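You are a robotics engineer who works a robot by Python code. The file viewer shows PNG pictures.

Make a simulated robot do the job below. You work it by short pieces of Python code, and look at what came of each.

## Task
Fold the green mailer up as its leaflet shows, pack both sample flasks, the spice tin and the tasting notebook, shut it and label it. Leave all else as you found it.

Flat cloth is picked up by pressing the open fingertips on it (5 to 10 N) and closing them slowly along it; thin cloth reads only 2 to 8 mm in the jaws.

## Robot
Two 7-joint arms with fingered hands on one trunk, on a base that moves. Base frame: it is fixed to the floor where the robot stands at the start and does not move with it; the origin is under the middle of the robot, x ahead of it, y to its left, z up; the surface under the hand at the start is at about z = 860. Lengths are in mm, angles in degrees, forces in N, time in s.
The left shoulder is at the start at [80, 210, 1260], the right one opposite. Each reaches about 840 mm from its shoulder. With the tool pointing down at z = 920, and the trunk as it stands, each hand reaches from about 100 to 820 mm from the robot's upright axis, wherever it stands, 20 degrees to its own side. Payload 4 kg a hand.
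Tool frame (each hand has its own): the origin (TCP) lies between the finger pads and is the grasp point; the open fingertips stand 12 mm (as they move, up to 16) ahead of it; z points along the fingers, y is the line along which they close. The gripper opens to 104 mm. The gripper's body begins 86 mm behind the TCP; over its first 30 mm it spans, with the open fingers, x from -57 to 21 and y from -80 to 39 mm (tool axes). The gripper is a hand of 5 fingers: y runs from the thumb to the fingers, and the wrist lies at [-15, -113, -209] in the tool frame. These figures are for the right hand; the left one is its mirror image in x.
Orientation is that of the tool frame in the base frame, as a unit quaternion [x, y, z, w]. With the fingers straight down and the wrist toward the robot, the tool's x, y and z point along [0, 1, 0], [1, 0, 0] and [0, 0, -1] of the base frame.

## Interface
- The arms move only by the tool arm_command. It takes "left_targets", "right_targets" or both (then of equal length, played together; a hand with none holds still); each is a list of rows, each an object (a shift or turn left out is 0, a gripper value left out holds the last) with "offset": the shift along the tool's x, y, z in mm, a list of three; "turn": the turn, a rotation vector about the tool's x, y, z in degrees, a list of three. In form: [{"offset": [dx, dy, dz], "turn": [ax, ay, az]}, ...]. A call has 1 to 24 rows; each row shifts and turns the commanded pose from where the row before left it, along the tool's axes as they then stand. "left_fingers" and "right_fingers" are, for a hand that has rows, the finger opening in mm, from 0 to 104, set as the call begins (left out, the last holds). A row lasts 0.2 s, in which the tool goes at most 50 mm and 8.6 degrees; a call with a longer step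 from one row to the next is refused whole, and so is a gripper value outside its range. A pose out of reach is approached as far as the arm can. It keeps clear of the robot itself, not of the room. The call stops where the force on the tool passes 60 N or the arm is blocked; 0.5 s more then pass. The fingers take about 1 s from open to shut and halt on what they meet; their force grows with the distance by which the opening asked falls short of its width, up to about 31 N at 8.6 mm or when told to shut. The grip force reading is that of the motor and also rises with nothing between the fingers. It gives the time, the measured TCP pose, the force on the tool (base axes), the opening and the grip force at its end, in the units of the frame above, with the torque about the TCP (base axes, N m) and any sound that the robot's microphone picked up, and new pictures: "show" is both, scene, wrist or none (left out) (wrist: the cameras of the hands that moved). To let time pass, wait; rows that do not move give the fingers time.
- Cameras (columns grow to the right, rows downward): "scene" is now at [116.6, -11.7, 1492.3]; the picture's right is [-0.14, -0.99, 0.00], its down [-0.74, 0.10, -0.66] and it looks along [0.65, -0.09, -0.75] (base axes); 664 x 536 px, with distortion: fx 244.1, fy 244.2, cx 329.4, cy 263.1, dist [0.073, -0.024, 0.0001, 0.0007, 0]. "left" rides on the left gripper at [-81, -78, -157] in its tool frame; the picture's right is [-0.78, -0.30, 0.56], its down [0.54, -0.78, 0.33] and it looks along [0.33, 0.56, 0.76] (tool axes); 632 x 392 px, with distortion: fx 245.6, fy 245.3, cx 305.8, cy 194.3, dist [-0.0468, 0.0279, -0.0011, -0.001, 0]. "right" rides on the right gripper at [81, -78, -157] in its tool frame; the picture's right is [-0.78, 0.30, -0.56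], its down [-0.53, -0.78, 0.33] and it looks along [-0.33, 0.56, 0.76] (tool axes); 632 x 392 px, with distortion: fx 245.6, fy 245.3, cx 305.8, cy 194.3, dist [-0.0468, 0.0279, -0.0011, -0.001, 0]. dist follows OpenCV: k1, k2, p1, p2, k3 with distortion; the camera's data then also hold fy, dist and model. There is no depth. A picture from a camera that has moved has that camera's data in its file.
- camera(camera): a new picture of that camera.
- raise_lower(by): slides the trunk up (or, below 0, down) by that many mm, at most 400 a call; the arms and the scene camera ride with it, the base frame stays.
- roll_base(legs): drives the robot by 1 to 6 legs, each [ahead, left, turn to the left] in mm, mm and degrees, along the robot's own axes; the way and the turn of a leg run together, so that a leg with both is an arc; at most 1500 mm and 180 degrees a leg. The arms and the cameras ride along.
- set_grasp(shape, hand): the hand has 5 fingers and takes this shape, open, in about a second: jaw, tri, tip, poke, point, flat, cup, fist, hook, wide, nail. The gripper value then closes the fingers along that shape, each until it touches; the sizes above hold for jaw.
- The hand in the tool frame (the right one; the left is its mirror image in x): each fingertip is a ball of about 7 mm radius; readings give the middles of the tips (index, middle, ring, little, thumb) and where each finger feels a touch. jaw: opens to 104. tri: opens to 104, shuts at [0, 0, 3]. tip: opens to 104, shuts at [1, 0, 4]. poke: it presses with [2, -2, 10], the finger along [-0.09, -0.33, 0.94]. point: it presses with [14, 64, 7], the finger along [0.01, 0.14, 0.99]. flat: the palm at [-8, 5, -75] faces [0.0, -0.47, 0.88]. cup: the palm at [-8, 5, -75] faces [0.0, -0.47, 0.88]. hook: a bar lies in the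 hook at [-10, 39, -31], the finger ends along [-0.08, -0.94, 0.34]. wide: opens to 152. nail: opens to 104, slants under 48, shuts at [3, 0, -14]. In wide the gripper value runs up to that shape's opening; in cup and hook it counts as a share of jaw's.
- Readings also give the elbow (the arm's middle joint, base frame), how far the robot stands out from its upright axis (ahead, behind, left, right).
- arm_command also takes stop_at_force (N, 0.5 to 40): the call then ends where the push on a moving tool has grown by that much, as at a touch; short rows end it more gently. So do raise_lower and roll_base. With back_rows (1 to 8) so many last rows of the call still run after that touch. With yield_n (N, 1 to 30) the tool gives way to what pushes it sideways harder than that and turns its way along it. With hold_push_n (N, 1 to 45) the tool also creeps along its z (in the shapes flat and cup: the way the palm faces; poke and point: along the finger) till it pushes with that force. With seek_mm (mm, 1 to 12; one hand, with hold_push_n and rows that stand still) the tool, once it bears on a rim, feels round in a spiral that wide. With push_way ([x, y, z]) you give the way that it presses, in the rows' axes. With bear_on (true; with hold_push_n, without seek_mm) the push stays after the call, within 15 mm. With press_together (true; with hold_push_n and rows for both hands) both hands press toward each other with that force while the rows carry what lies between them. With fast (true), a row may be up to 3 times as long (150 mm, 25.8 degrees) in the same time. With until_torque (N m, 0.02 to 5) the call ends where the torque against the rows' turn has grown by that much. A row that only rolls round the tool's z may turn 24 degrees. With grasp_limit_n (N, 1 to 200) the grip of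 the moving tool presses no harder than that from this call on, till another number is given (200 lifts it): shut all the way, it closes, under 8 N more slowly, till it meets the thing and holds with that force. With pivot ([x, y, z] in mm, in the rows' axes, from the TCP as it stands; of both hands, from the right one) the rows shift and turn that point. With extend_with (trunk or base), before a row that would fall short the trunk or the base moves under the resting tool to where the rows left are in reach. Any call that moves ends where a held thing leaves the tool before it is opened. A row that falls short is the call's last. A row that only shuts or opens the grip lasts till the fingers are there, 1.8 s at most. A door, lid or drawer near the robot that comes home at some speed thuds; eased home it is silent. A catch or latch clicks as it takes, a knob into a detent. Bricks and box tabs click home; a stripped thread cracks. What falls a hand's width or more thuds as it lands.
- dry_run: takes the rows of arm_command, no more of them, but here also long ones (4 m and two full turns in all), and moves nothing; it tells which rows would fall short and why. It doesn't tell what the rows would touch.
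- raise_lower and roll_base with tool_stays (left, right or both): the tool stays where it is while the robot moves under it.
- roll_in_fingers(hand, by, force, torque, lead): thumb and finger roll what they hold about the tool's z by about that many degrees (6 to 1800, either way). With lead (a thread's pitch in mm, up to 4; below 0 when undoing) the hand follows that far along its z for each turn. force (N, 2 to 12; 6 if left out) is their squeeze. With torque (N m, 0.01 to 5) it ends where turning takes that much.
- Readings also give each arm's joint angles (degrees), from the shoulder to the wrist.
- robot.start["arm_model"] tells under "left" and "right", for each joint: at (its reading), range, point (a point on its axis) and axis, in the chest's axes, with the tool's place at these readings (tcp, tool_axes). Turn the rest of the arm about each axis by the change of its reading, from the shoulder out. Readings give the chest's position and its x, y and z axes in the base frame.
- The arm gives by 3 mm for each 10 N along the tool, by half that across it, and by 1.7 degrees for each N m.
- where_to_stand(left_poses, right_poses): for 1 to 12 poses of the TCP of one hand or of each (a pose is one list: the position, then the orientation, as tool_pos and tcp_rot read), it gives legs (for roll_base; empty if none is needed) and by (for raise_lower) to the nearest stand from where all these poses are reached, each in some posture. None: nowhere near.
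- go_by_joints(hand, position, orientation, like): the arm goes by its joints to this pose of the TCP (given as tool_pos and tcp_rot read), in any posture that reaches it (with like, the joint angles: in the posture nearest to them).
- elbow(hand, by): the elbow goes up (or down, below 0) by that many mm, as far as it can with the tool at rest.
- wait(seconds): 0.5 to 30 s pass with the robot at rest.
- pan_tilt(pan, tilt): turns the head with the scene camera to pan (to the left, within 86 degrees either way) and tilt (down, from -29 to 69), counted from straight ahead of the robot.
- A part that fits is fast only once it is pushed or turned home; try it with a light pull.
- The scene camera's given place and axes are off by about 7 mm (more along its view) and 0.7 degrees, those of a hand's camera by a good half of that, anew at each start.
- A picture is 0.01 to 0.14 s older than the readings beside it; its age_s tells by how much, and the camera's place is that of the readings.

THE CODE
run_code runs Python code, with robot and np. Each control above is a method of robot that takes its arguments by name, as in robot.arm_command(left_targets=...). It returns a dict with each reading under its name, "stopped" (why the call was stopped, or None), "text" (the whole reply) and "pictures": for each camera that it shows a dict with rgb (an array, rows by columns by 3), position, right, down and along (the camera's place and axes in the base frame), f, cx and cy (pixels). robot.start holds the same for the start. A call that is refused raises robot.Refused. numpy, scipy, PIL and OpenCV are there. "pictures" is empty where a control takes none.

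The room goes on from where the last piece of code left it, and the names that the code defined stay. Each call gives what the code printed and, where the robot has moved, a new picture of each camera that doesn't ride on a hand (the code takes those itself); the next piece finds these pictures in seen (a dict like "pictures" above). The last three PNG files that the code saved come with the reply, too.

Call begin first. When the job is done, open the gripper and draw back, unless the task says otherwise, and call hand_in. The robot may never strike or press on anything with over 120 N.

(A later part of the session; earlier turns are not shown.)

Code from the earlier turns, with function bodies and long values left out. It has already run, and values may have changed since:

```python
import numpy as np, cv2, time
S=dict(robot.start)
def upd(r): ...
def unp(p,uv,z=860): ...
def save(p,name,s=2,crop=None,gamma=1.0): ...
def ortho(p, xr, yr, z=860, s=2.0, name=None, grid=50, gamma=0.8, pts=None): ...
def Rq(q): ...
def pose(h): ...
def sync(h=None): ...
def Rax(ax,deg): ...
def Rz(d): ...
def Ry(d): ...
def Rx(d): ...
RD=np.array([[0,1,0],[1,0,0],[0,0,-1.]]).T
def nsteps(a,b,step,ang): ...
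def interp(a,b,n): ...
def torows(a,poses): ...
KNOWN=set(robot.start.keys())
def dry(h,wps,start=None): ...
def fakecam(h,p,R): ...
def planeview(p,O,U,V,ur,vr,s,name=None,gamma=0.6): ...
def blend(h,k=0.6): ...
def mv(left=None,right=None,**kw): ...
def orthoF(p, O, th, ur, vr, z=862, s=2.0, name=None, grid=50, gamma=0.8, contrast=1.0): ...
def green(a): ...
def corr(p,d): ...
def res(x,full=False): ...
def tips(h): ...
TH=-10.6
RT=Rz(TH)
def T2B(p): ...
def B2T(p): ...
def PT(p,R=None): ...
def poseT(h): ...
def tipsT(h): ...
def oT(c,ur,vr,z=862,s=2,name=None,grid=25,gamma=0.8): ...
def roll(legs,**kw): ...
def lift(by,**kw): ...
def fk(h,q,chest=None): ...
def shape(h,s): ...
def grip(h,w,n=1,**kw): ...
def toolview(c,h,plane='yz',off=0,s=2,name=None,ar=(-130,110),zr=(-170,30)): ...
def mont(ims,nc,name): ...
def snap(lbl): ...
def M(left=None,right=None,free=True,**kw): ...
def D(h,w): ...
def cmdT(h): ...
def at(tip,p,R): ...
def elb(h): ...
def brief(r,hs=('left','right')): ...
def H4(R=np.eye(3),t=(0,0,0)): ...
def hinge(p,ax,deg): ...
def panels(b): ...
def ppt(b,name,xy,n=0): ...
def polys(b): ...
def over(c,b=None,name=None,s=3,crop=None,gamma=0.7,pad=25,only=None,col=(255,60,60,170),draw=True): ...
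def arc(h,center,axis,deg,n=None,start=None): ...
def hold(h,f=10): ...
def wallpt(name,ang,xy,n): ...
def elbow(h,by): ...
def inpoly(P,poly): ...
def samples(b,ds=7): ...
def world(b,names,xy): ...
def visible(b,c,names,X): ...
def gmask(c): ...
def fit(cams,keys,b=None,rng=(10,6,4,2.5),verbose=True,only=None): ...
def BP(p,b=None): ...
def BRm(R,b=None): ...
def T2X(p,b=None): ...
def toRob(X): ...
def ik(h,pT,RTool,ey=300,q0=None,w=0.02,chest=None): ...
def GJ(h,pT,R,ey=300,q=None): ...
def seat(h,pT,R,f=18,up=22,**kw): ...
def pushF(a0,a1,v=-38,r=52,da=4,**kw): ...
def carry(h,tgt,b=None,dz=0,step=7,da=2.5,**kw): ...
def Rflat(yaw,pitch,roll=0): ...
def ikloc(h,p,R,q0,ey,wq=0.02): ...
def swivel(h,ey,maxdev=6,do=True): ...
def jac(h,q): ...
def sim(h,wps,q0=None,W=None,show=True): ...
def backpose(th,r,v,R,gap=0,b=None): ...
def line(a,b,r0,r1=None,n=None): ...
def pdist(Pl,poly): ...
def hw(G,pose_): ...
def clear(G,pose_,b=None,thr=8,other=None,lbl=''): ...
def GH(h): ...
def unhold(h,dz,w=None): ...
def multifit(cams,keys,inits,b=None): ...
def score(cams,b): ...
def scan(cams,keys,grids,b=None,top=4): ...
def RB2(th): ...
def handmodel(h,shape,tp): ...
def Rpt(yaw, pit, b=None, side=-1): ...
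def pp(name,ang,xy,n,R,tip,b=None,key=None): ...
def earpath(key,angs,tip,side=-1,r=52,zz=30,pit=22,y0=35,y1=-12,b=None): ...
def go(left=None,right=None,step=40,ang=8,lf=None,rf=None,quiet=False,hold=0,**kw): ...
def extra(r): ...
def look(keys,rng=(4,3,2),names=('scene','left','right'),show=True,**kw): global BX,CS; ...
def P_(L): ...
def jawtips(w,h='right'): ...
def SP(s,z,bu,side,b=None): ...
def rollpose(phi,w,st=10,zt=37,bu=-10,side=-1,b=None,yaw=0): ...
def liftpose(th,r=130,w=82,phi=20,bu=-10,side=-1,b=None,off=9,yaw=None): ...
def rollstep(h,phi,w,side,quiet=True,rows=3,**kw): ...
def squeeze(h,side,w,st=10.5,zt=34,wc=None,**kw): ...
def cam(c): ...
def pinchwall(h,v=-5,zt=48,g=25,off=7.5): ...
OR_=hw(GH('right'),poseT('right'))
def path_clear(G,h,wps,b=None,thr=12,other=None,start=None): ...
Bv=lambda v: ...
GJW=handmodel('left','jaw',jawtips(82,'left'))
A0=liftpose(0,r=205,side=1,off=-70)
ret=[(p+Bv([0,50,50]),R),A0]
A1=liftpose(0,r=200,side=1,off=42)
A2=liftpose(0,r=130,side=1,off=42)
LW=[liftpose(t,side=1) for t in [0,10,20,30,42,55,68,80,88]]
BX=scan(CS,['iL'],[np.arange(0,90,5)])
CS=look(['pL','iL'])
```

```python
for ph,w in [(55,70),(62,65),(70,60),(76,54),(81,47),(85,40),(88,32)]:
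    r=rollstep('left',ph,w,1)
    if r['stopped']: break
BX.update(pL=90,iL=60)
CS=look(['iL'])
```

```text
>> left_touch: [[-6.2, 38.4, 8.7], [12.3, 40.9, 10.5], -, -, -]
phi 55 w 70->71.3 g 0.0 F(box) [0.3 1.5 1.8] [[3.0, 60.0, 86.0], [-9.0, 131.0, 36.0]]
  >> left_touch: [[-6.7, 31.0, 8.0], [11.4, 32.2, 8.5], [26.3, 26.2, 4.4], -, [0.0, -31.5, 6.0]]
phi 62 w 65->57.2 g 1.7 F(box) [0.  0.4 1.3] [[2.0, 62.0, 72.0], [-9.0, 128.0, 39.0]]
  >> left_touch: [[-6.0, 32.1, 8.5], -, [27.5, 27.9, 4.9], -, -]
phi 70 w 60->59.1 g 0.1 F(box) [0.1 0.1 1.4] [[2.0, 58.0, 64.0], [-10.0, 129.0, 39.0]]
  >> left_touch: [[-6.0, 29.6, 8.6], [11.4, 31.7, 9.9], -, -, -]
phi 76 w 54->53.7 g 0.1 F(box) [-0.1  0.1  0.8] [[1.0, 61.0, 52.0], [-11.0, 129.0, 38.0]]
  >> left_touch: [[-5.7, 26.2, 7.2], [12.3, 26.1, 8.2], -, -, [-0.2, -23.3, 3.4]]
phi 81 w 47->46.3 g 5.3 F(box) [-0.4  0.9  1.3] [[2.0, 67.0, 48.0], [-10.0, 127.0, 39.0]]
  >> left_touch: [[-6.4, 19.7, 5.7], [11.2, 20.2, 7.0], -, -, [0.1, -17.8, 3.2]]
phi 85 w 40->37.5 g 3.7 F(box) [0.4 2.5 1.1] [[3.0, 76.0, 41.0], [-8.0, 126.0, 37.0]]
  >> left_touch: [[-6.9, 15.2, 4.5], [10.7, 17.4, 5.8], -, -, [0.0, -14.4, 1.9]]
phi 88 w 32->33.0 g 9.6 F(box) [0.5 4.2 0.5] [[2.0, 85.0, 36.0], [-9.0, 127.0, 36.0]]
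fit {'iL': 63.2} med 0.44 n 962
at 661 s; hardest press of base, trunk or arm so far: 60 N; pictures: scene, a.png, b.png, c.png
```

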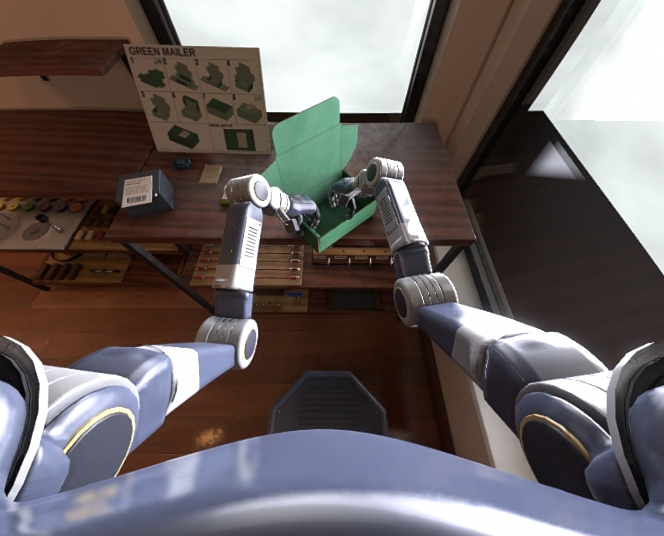

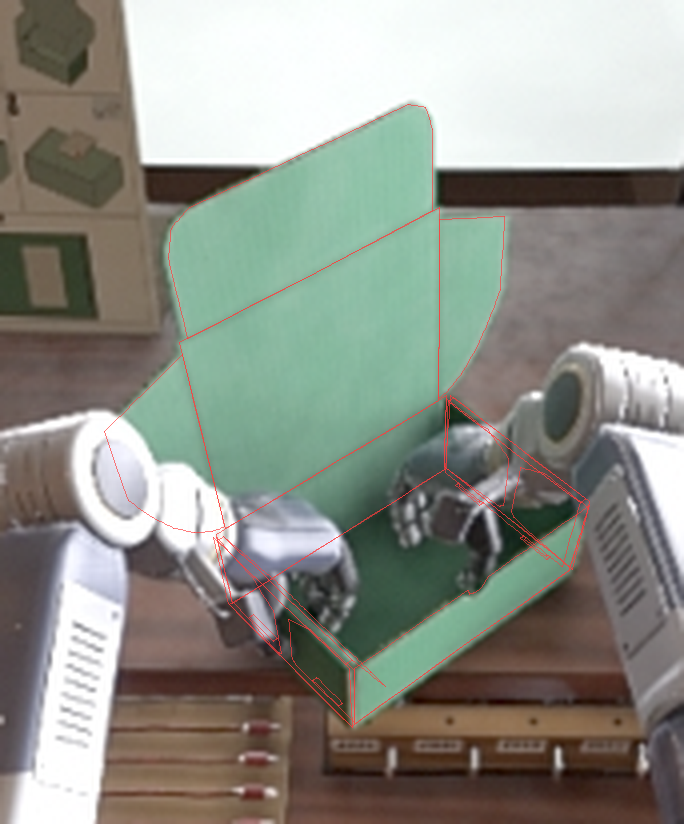

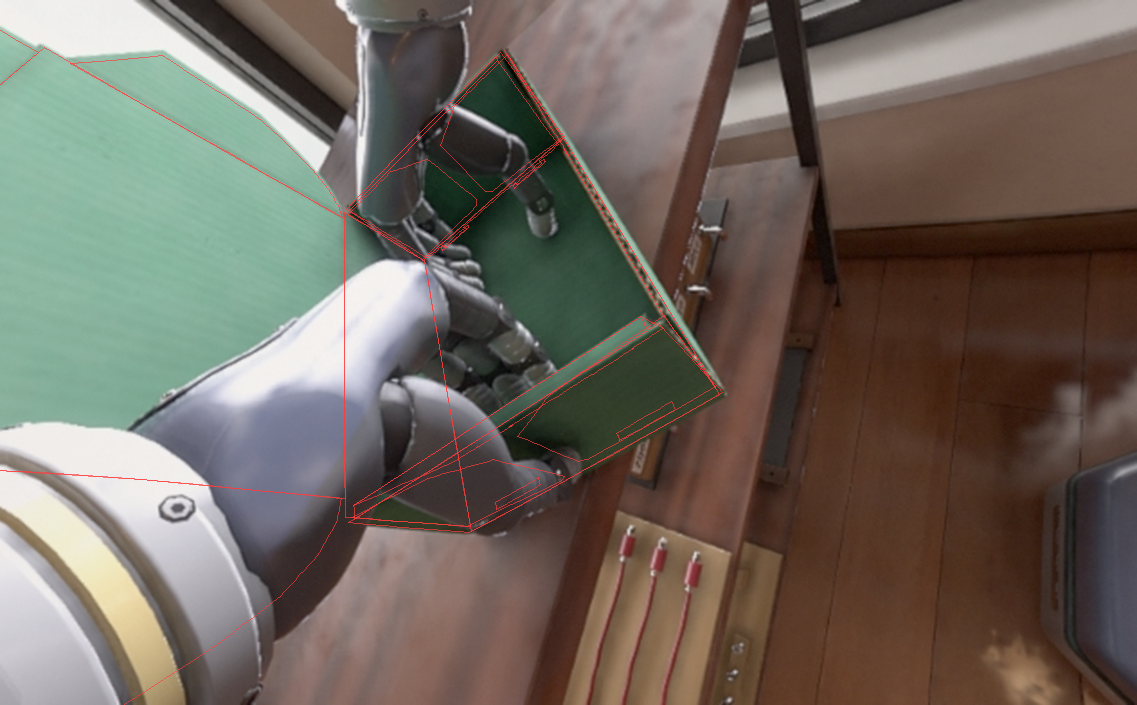

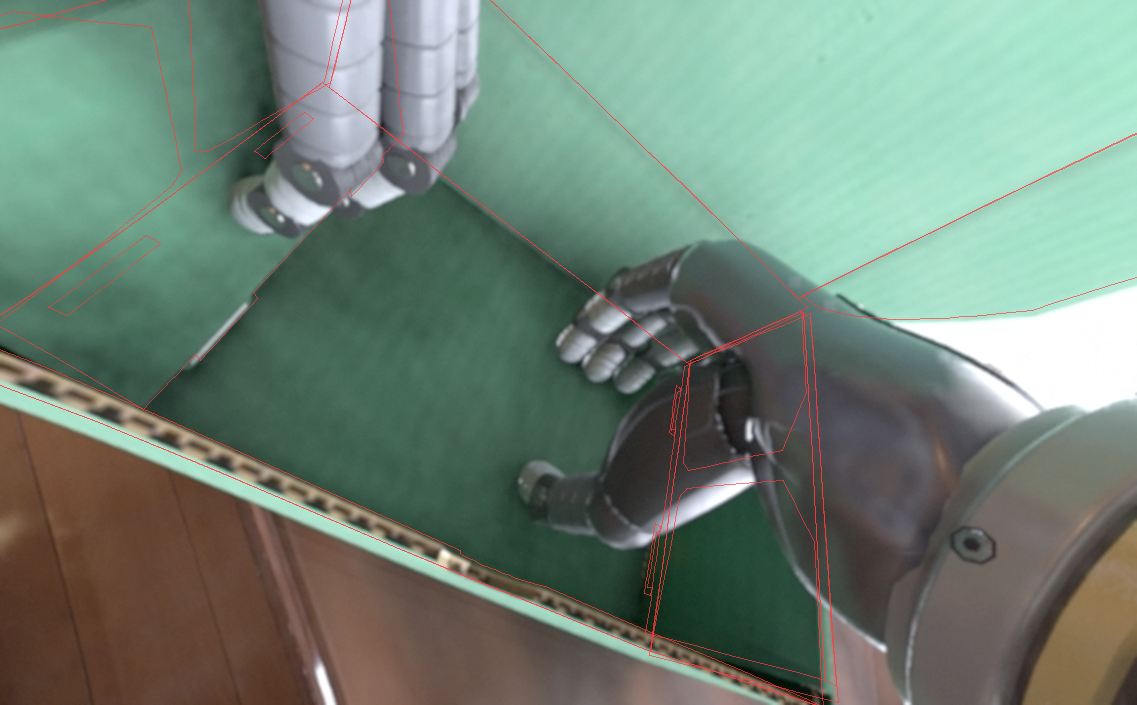

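```python
TX=[]
for w in (25,18,12):
    r=squeeze('left',1,w,st=11); TX.append(r['text'])
    if r['stopped']: break
r=squeeze('left',1,9,st=10.5,wc=0,grasp_limit_n=200); TX.append(r['text'])
r=upd(robot.wait(seconds=1.5)); extra(r); TX.append(r['text']); brief(r)
print([l for t in TX for l in t.split('\n') if any(k in l for k in('sound','click','heard'))])
print(T2X(tipsT('left')).round(1))
c=cam('right'); save(c,'a.png',3,crop=(0,0,330,260),gamma=0.7)
```

```text
>> left_touch: [[-5.5, 13.1, 4.8], [10.8, 12.5, 4.7], -, -, [0.1, -11.0, 2.0]]
w 25->24.8 g 3.8 F(box) [1.3 1.  4.3] [[-16.0, 92.0, 36.0], [1.0, 91.0, 36.0], [-10.0, 127.0, 37.0]]
  >> left_touch: [[-6.5, 15.3, 5.3], [11.4, 15.5, 4.5], -, -, [-0.3, -8.9, 2.3]]
w 18->23.4 g 11.8 F(box) [ 1.7 -2.2  3. ] [[-16.0, 92.0, 35.0], [3.0, 90.0, 36.0], [-9.0, 125.0, 36.0]]
  >> left_touch: [[-6.1, 14.7, 5.0], [11.2, 14.8, 4.9], -, -, [-0.2, -8.5, 1.9]]
w 12->23.0 g 12.2 F(box) [ 1.7 -5.8  2.8] [[-16.0, 94.0, 36.0], [1.0, 93.0, 36.0], [-9.0, 127.0, 37.0]]
  >> left_touch: [[-6.1, 14.4, 5.2], [11.9, 15.3, 4.4], [27.4, 12.6, 1.2], -, [0.6, -8.0, 1.6]]
w 9->19.6 g 30.0 F(box) [ 1.6 -5.8  3. ] [[-16.0, 96.0, 36.0], [-0.0, 95.0, 37.0], [-10.0, 127.0, 38.0]]
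  >> left_touch: [[-6.4, 13.1, 4.4], [10.1, 13.6, 3.8], [28.2, 12.6, 1.1], -, [-0.9, -6.9, 1.9]]
t=665.5 
 L T=[-122.2  281.9  899.7] F=[ 5.07 -2.81  2.78] M=[-0.16 -0.12 -0.02] w=18.2 g=30.9 el=[208. 196. 989.] 
 R T=[-19.4 167.3 874.7] F=[ 1.55  2.38 16.43] M=[-0.14  0.18 -0.01] w=52.8 g=0.7 el=[ 277. -180. 1037.]
[]
[[-15.6  98.   35.8]
 [  0.8  97.9  37.1]
 [ 18.4  97.6  40.5]
 [ 33.4 100.6  52. ]
 [ -8.8 126.8  38.8]]
at 667 s; hardest press of base, trunk or arm so far: 60 N; pictures: scene, a.png
```

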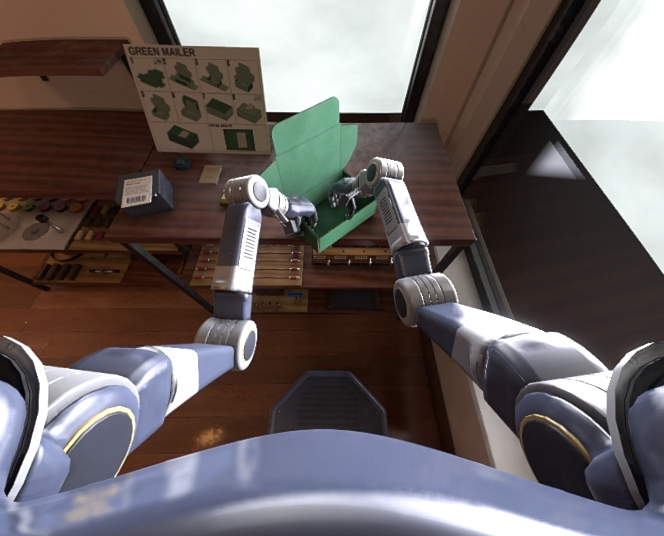

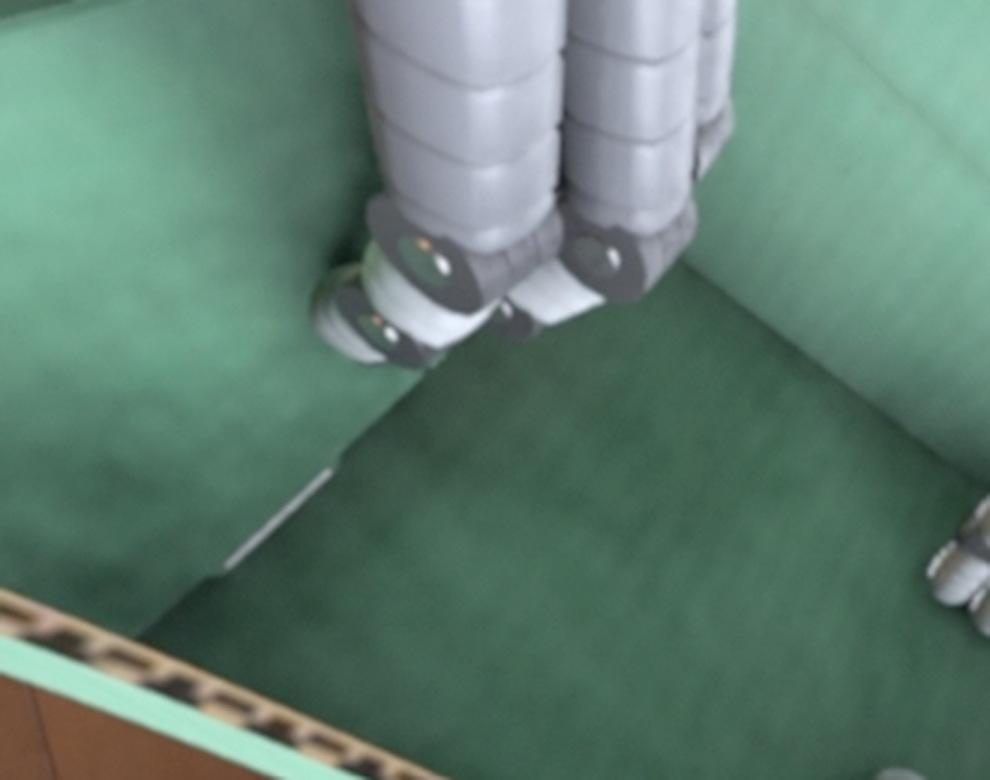

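```python
for i in range(4):
    r=upd(robot.wait(seconds=1.5)); extra(r); print(r['left_width'],r['left_grasp_force'],np.round(np.array(r.get('left_mean force',r['left_wrist_force']))@RT@Rz(BX['yaw']),1),T2X(tipsT('left'))[[0,1,4]].round().tolist())
c=cam('right'); save(c,'a.png',3,crop=(0,0,330,260),gamma=0.7)
CS=look(['u','v','yaw','sL','iL'],show=False); over(CS[1],name='b.png',s=1.8); over(CS[2],name='c.png',s=1.8)
```

```text
>> left_touch: [[-0.6, 6.1, 2.2], [9.3, 7.2, 2.0], [27.1, 6.2, -2.2], [43.9, 6.0, -12.2], [1.3, -3.2, 0.9]]
12.0 31.2 [-0.9  1.6  3.5] [[-12.0, 106.0, 35.0], [1.0, 106.0, 35.0], [-8.0, 124.0, 36.0]]
  >> left_touch: [[-8.6, 4.8, 2.8], [10.8, 6.0, 1.4], [26.5, 5.5, -0.4], -, [0.7, -2.7, 1.4]]
10.2 30.9 [0.4 1.  3.6] [[-17.0, 107.0, 34.0], [1.0, 106.0, 36.0], [-10.0, 125.0, 36.0]]
  >> left_touch: [[-8.1, 5.7, 2.5], [12.4, 5.8, 0.3], [26.4, 6.4, 0.1], -, [-0.2, -4.2, 1.7]]
10.3 31.0 [0.7 1.  3.6] [[-17.0, 107.0, 34.0], [2.0, 107.0, 37.0], [-10.0, 125.0, 36.0]]
  >> left_touch: [[-8.5, 5.9, 3.1], [10.3, 5.1, 1.3], [26.6, 5.8, -0.9], -, [-0.8, -3.9, 1.0]]
10.7 31.0 [1.  0.6 3.7] [[-17.0, 107.0, 34.0], [1.0, 107.0, 36.0], [-9.0, 125.0, 37.0]]
fit {'u': -39.4, 'v': 200.2, 'yaw': 40.9, 'sL': 90.3, 'iL': 66.6} med 0.44 n 939
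at 675 s; hardest press of base, trunk or arm so far: 60 N; pictures: scene, a.png, b.png, c.png
```

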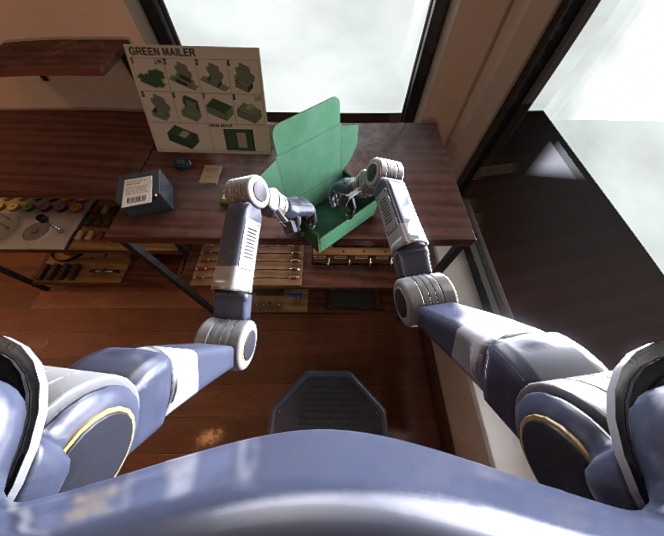

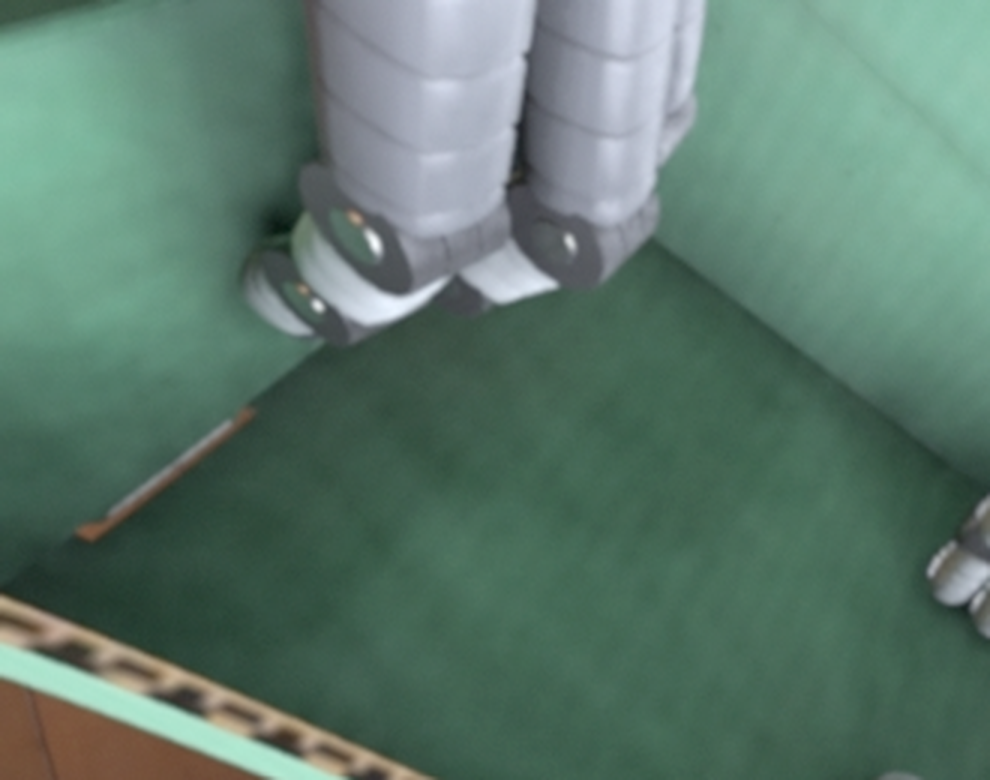

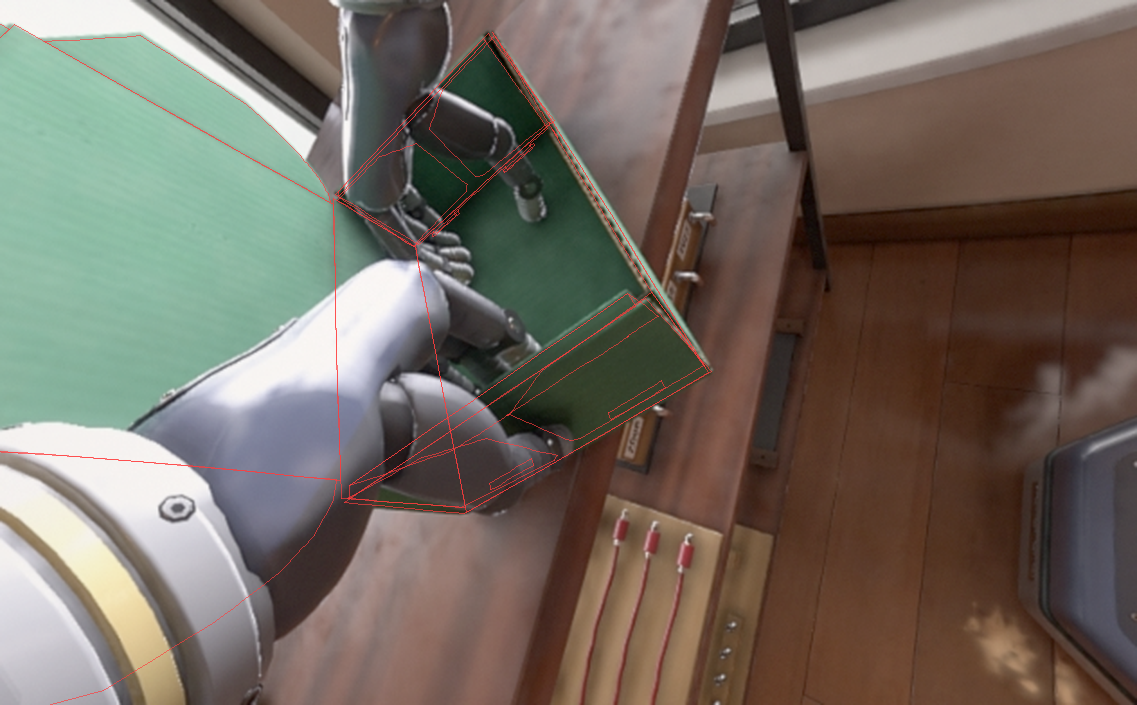

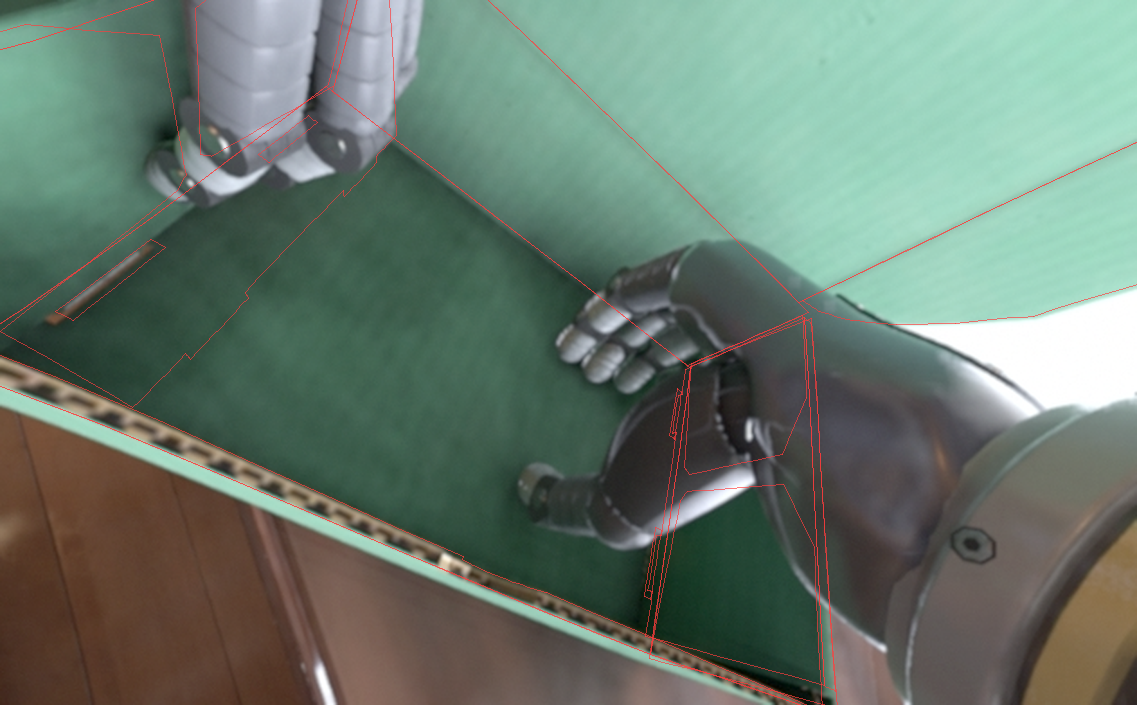

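```python
print(KNOWN)
print(r['text'])
BX.update(sL=90,pL=90,iL=90)
grip('left',40,n=4)
p,R=cmdT('left'); M(left=(p+[0,0,70],R),step=15)
c=cam('right'); save(c,'a.png',3,crop=(0,0,330,260),gamma=0.7)
CS=look(['u','v','yaw','F','B'],show=False); over(CS[1],name='b.png',s=1.8); over(CS[0],name='c.png',s=4)
```

```text
{'chest position', 'chest axes', 'left_tool_pos', 'arm_model', 'left_joint angles', 'stands out', 'right_tcp_rot', 'right_joint angles', 'right_fingertips', 'head pan, tilt', 'left_wrist_force', 'right_wrist_force', 'right_elbow', 'right_width', 'trunk travel left (down, up)', 'time_s', 'right_tool_pos', 'right_torque', 'left_elbow', 'robot x, y, heading', 'text', 'left_grasp_force', 'left_torque', 'left_width', 'right_grasp_force', 'left_tcp_rot', 'stopped', 'left_fingertips', 'pictures', 'left_shape', 'right_shape'}
time_s: 674.6
left_tool_pos: [473.6, -12.9, 897.5]
left_tcp_rot: [0.965, 0.263, 0.002, 0.001]
left_wrist_force: [0.2, 2.2, 3.4]
left_mean force: [0.52, 0.99, 3.71]
left_torque: [-0.02, 0.02, -0.05]
left_width: 10.7
left_grasp_force: 31.0
left_shape: jaw
left_fingertips: [[-7.4, 9.9, 3.1], [10.2, 10.3, 1.1], [27.0, 11.0, -0.8], [43.5, 11.8, -11.9], [-0.1, -8.4, 0.9]]
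left_touch: [[-8.5, 5.9, 3.1], [10.3, 5.1, 1.3], [26.6, 5.8, -0.9], -, [-0.8, -3.9, 1.0]]
left_joint angles: [-6.7, 29.5, 1.6, 80.2, 24.0, -81.7, -41.2]
left_elbow: [163.4, 165.5, 986.7]
right_tool_pos: [555.4, -146.4, 874.0]
right_tcp_rot: [0.499, 0.867, 0.003, 0.007]
right_wrist_force: [2.4, 1.9, 16.3]
right_mean force: [2.75, 1.15, 15.94]
right_still pressing with: 16
right_torque: [-0.06, 0.16, -0.02]
right_width: 53.1
right_grasp_force: 0.9
right_shape: jaw
right_fingertips: [[6.1, 36.1, 3.5], [-11.1, 34.5, 3.9], [-27.8, 38.6, 0.6], [-43.0, 39.9, -11.6], [0.4, -30.6, 2.2]]
right_touch: [-, [-7.4, 33.7, 12.2], -, -, [4.0, -33.1, 11.0]]
right_joint angles: [-8.8, 46.6, -2.0, 48.1, 21.8, -62.4, -35.2]
right_elbow: [162.3, -213.1, 1038.3]
trunk travel left (down, up): [-634.0, 206.0]
robot x, y, heading: [-79.1, 14.5, -10.7]
stands out: [726.0, 270.0, 283.0, 283.0]
chest position: [-79.0, 15.7, 1257.3]
chest axes: [[0.982, -0.1891, -0.0011], [0.1891, 0.982, -0.0007], [0.0012, 0.0005, 1.0]]
head pan, tilt: [0.0, 60.1]
hardest press of base, trunk or arm so far: 60 N
stops so far: 1
  >> heard: click, click
t=678.0 
 L T=[-123.9  282.6  967.5] F=[ 0.55 -0.2  -0.6 ] M=[-0.01  0.01  0.  ] w=39.6 g=0.1 el=[ 238.  191. 1004.]
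fit {'u': -39.4, 'v': 200.2, 'yaw': 40.9, 'F': 87.0, 'B': 87.8} med 0.43 n 1039
at 678 s; hardest press of base, trunk or arm so far: 60 N; pictures: scene, a.png, b.png, c.png
```

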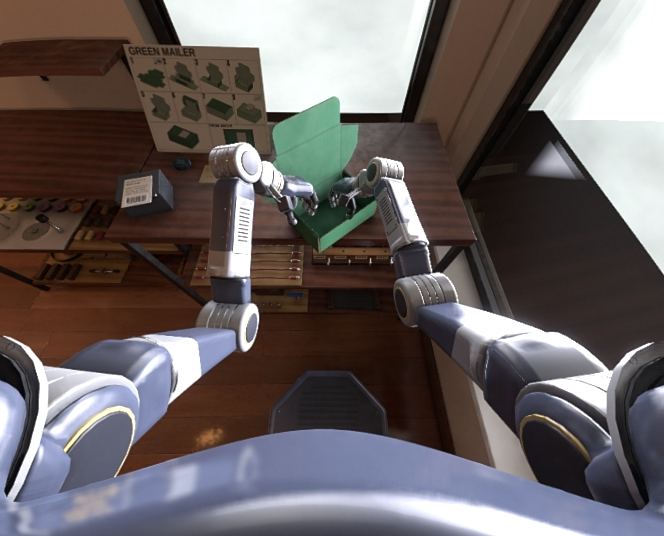

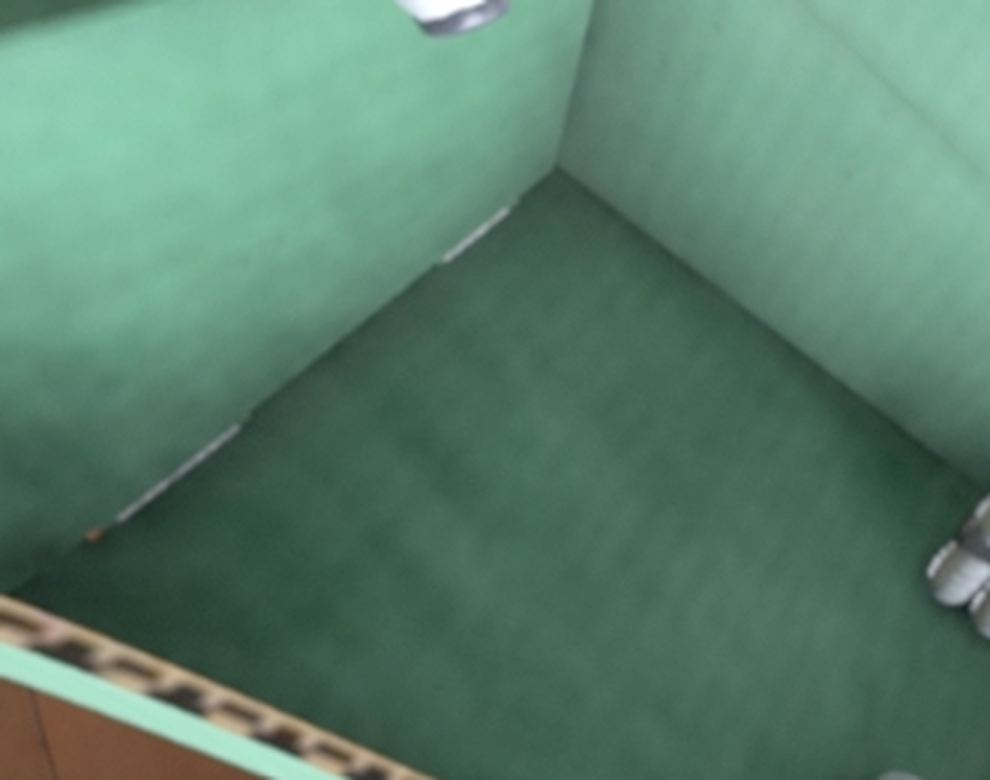

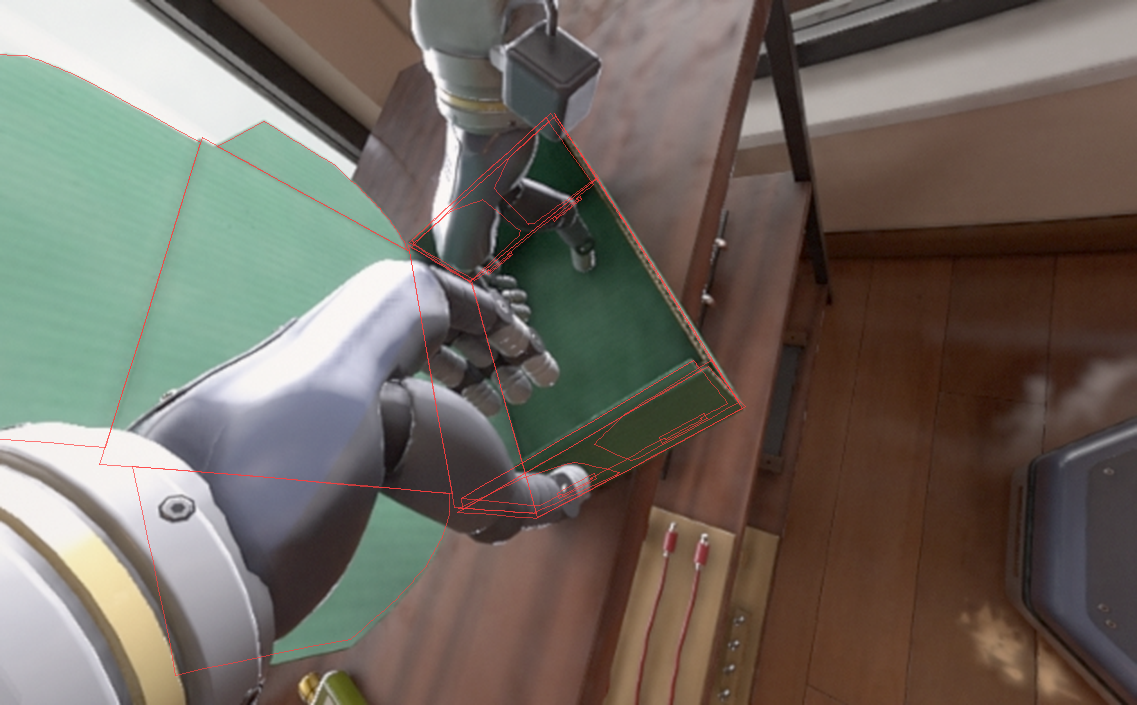

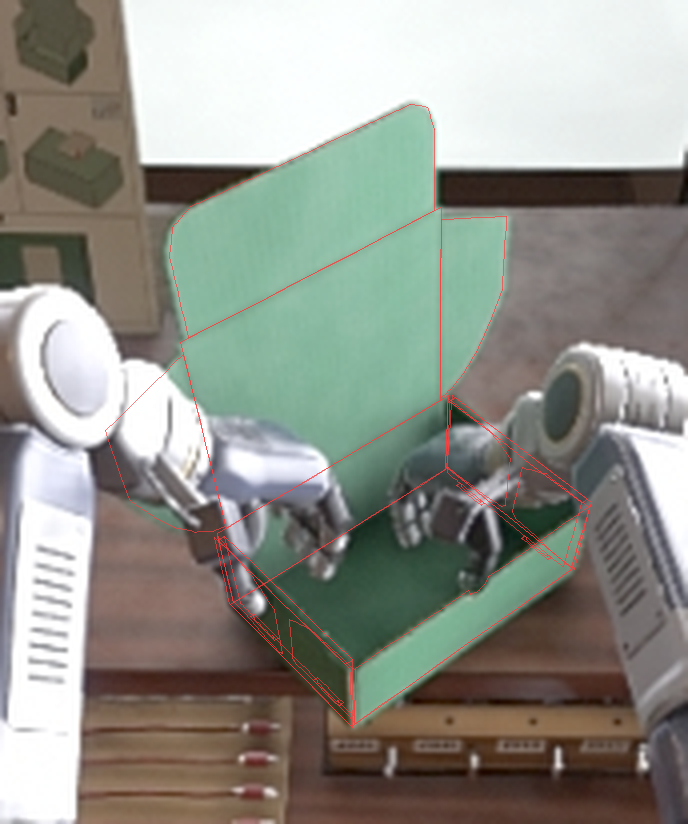

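```python
p,R=cmdT('left')
wl=[(p+[-15,15,45],R),([-190,440,1040],Rz(-20)@RD)]
M(left=wl)
unhold('right',108,36)
BX.update(eFL=90,eBL=90,eFR=90,eBR=90)
CS=look(['u','v','yaw','F','B','lid'],show=False)
W=[(BP([-75,-5,48]),BRm(Rz(7.5)@RD))]
bb=dict(u=-15,v=70,yaw=0); W.append((BP([-75,-5,48],bb),BRm(Rz(7.5)@RD,bb)))
sim('right',W)
pinchwall('right')
r=carry('right',(-15,70,0))
grip('right',36,n=3)
p,R=cmdT('right'); M(right=[(p+[0,0,62],R),(p+[-70,-60,130],R)])
BX=scan([cam('scene'),cam('left'),cam('right')],['u','v','yaw'],[np.arange(-27,0,6),np.arange(58,90,6),np.arange(-6,9,2)])
CS=look(['u','v','yaw','F','B','lid'])
```

```text
t=679.7 
 L T=[-191.4  440.1 1037.2] F=[ 0.13 -0.69  0.6 ] M=[ 0.   -0.02  0.  ] w=39.6 g=0.1 el=[225. 222. 995.]
fit {'u': -39.7, 'v': 200.9, 'yaw': 41.1, 'F': 87.3, 'B': 88.7, 'lid': -2.9} med 0.48 n 1335
  sim [ -6.  36.  -3.  72.  25. -79. -39.] el [ 239. -195. 1006.] err 0.0
  sim [ -7.  28.   2.  84.   1. -75.  -3.] el [ 202. -195.  986.] err 0.0
  >> right_touch: [[4.7, 2.5, 3.9], [-11.1, -1.4, 2.7], [-27.3, -2.7, -0.3], -, [-1.2, -2.1, 2.6]]
t=687.2 
 R T=[-93.6 147.5 907. ] F=[-0.07 -0.05  0.1 ] M=[ 0.05 -0.    0.02] w=0.0 g=24.9 el=[ 236. -197. 1004.]
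  >> right_touch: [[7.7, 2.0, 4.2], [-11.6, -0.9, 3.2], [-27.5, -3.3, 0.2], -, [0.8, -2.8, 2.1]]
t=691.7 
 R T=[-91.2  64.8 906. ] F=[ 1.05  0.91 -0.4 ] M=[ 0.04 -0.03  0.03] w=0.0 g=24.8 el=[ 200. -197.  982.]
t=695.0 
 R T=[-161.8    4.4 1035.8] F=[-0.5 -0.6  0.3] M=[-0.02  0.03  0.  ] w=36.9 g=0.0 el=[ 226. -209.  996.]
[(635, [-15.0, 76.0, 2.0]), (603, [-15.0, 76.0, 0.0]), (600, [-15.0, 76.0, 4.0]), (524, [-15.0, 70.0, 4.0])]
fit {'u': -15.4, 'v': 73.5, 'yaw': 2.3, 'F': 87.6, 'B': 84.6, 'lid': 3.2} med 0.47 n 1184
at 695 s; hardest press of base, trunk or arm so far: 60 N; pictures: scene, a.png, b.png, c.png
```

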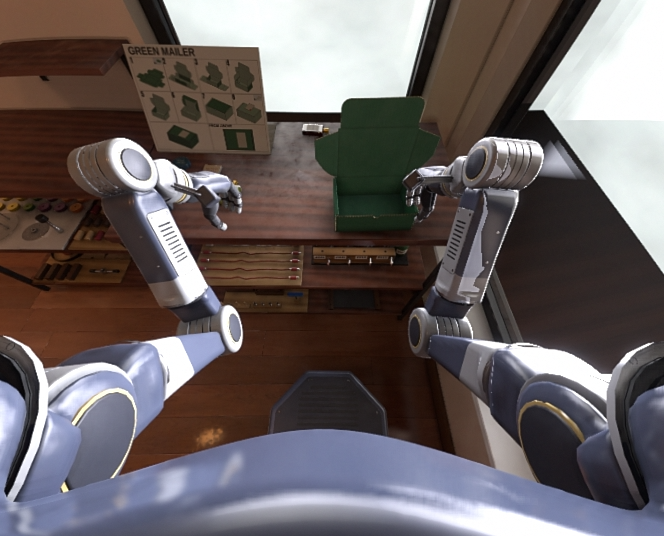

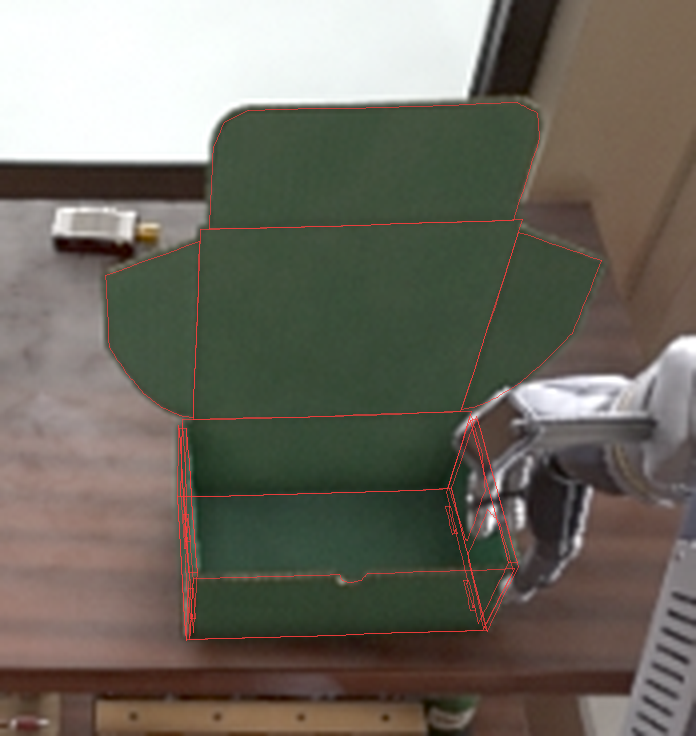

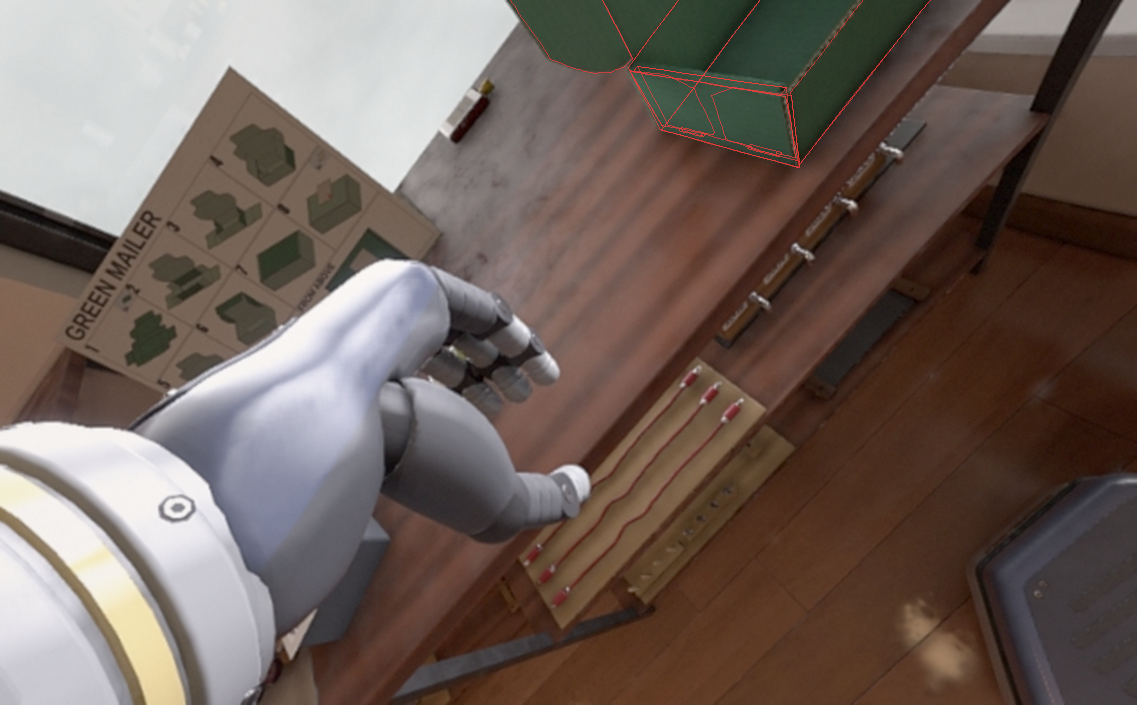

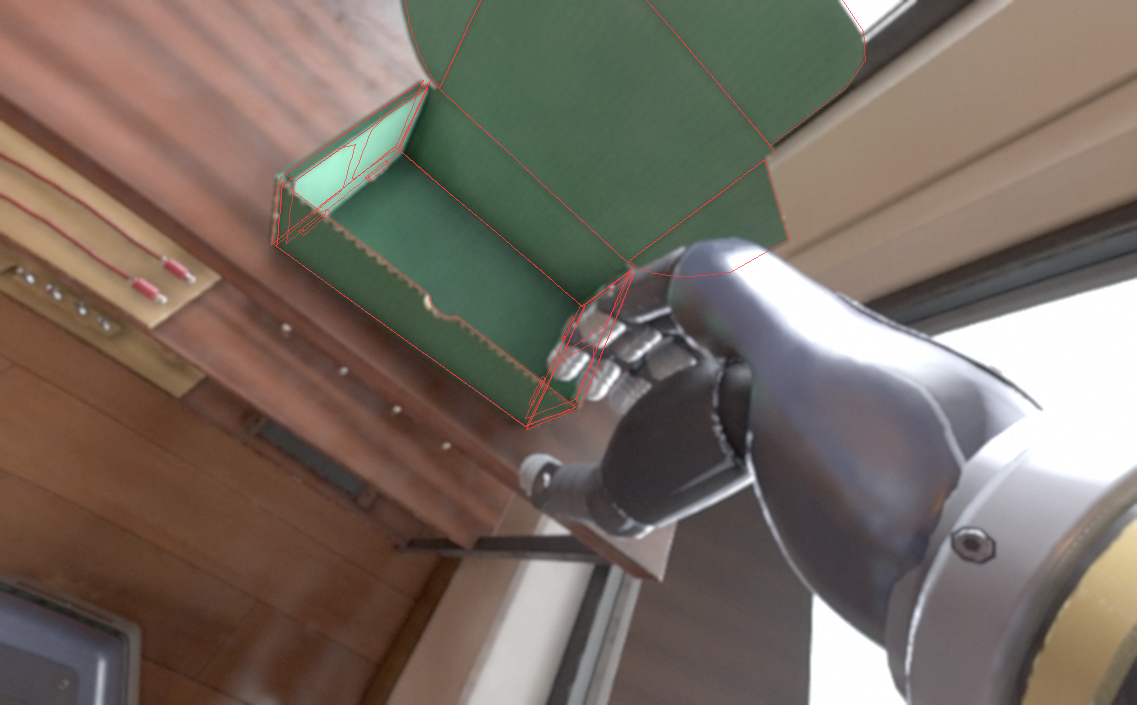

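```python
# emulate: robot at (-440,160) -> offset of target in present robot frame
for dz in (0,60,120):
  for tilt in (0,6):
    tgt=np.array([408-(-440)+(-672),280-160+209,873+dz])
    q,e,el,wr=ik('left',tgt,Ry(-tilt)@RD,200); print(dz,tilt,np.round(q),round(e,1),np.round(el))
```

```text
0 0 [ -5.  72. -66.   2.  55. -28.  15.] 58.2 [ 364.  202. 1159.]
0 6 [ -6.  71. -80.   2.  66. -23.  19.] 49.7 [ 364.  203. 1159.]
60 0 [ -6.  77. -13.   2.   6. -35.  12.] 45.4 [ 367.  184. 1172.]
60 6 [ -6.  76. -19.   2.   9. -30.  14.] 35.7 [ 366.  186. 1167.]
120 0 [ -6.  83.  -6.   2.  -0. -41.  10.] 37.5 [ 374.  180. 1199.]
120 6 [ -6.  82.  -7.   2.  -1. -36.  12.] 27.0 [ 373.  180. 1195.]
at 695 s; hardest press of base, trunk or arm so far: 60 N; pictures: none, as the robot has not moved
```

```python
def robT():
    x,y,hd=S['robot x, y, heading']; return np.r_[B2T([x,y,0])[:2],hd-TH]
def emu(p,R,st,dz=0):
    # pose in T that has the same robot-relative pose as (p,R) would have from stand st=(u,v,heading), trunk shifted by dz
    u,v,hd=robT(); Q=Rz(hd)@Rz(st[2]).T
    return Q@(np.array(p,float)-[st[0],st[1],dz])+[u,v,0], Q@R
st=(-450,175,-25)
for dz in (0,-60):
  for tilt in (0,5):
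    q,e,el,wr=ik('left',*emu([408,280,873],Ry(-tilt)@RD,st,dz),130); print(dz,tilt,np.round(q),round(e,1),np.round(el))
wl=emu([145,345,1010],RD,st); print(wl[0]); qs=sim('left',[wl])
sim('left',[emu([300,300,990],RD,st),emu([400,280,960],RD,st),emu([408,280,873],Ry(-4)@RD,st)],q0=qs[-1])
wr_=([-242,59,1036],Rz(10)@RD); sim('right',[wr_])
c=cam('scene'); print([np.round(toRob(unp(c,uv,z))) for z in (200,300) for uv in [(303,372),(350,372),(385,408),(272,408)]] if True else '')
```

```text
0 0 [ 20.  73.  76.   2. -78. -35.   5.] 6.8 [ 354.  292. 1164.]
0 5 [ 17.  71.  83.   9. -79. -30.  -1.] 0.2 [ 357.  274. 1159.]
-60 0 [ 17.  76.  59.  10. -57. -44.  -1.] 0.2 [ 362.  280. 1177.]
-60 5 [ 10.  73.  71.  23. -59. -40. -11.] 0.1 [ 365.  242. 1166.]
[-203.75  613.49 1010.  ]
  sim [  17.   30.   16.  107.   -3. -100.  -10.] el [211. 245. 989.] err 0.0
  sim [ 16.  50.  13.  67.  -8. -79.  -3.] el [ 291.  267. 1050.] err 0.0
  sim [ 19.  71.  11.  21. -12. -55.   2.] el [ 343.  299. 1141.] err 0.0
  sim [ 21.  70.  10.   4. -14. -33.   6.] el [ 339.  306. 1137.] err 0.1
  sim [  -6.   25.    0.  125.    3. -112.   -2.] el [ 185. -197.  977.] err 0.0
[array([[244., 119., 200.]]), array([[ 244., -105.,  200.]]), array([[ 103., -253.,  200.]]), array([[101., 247., 200.]]), array([[233., 110., 300.]]), array([[233., -96., 300.]]), array([[ 103., -233.,  300.]]), array([[102., 227., 300.]])]
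at 695 s; hardest press of base, trunk or arm so far: 60 N; pictures: none, as the robot has not moved
```

```python
def goto(u,v,hd,order='turnfirst',**kw):
    u0,v0,h0=robT(); legs=[]
    d=np.array([u-u0,v-v0,0.])
    if order=='turnfirst':
        if abs(hd-h0)>0.3: legs.append([0,0,float(hd-h0)])
        e=Rz(hd).T@d
        if np.hypot(*e[:2])>1: legs.append([float(e[0]),float(e[1]),0])
    else:
        e=Rz(h0).T@d
        if np.hypot(*e[:2])>1: legs.append([float(e[0]),float(e[1]),0])
        if abs(hd-h0)>0.3: legs.append([0,0,float(hd-h0)])
    return roll(legs,**kw)
st=(-432,175,-25)
wl=emu([160,350,1015],RD,st)
M(left=wl,right=wr_,lf=80)
r=goto(*st)
brief(r)
CS=look([],show=False); save(CS[1],'a.png',2,gamma=0.7)
```

```text
t=697.2 
 L T=[-207.5  617.  1014.1] F=[ 0.14 -0.18 -0.6 ] M=[ 0.02  0.   -0.01] w=79.8 g=0.1 el=[210. 248. 991.] 
 R T=[-242.    59.1 1034.7] F=[ 0.42  1.   -0.5 ] M=[-0.03 -0.03 -0.01] w=36.9 g=0.1 el=[ 181. -197.  978.]
base T [-438.33  170.99    0.  ] -26.1 None [528.0, 270.0, 478.0, 281.0]
t=701.0 
 L T=[ 157.9  336.8 1013.5] F=[-0.7   0.48  0.2 ] M=[ 0.   -0.01 -0.01] w=79.8 g=0.0 el=[214. 247. 991.] 
 R T=[-114.8 -150.2 1035. ] F=[0.3  0.57 0.5 ] M=[ 0.   -0.02  0.01] w=36.9 g=0.0 el=[ 182. -198.  975.]
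at 701 s; hardest press of base, trunk or arm so far: 60 N; pictures: scene, a.png
```

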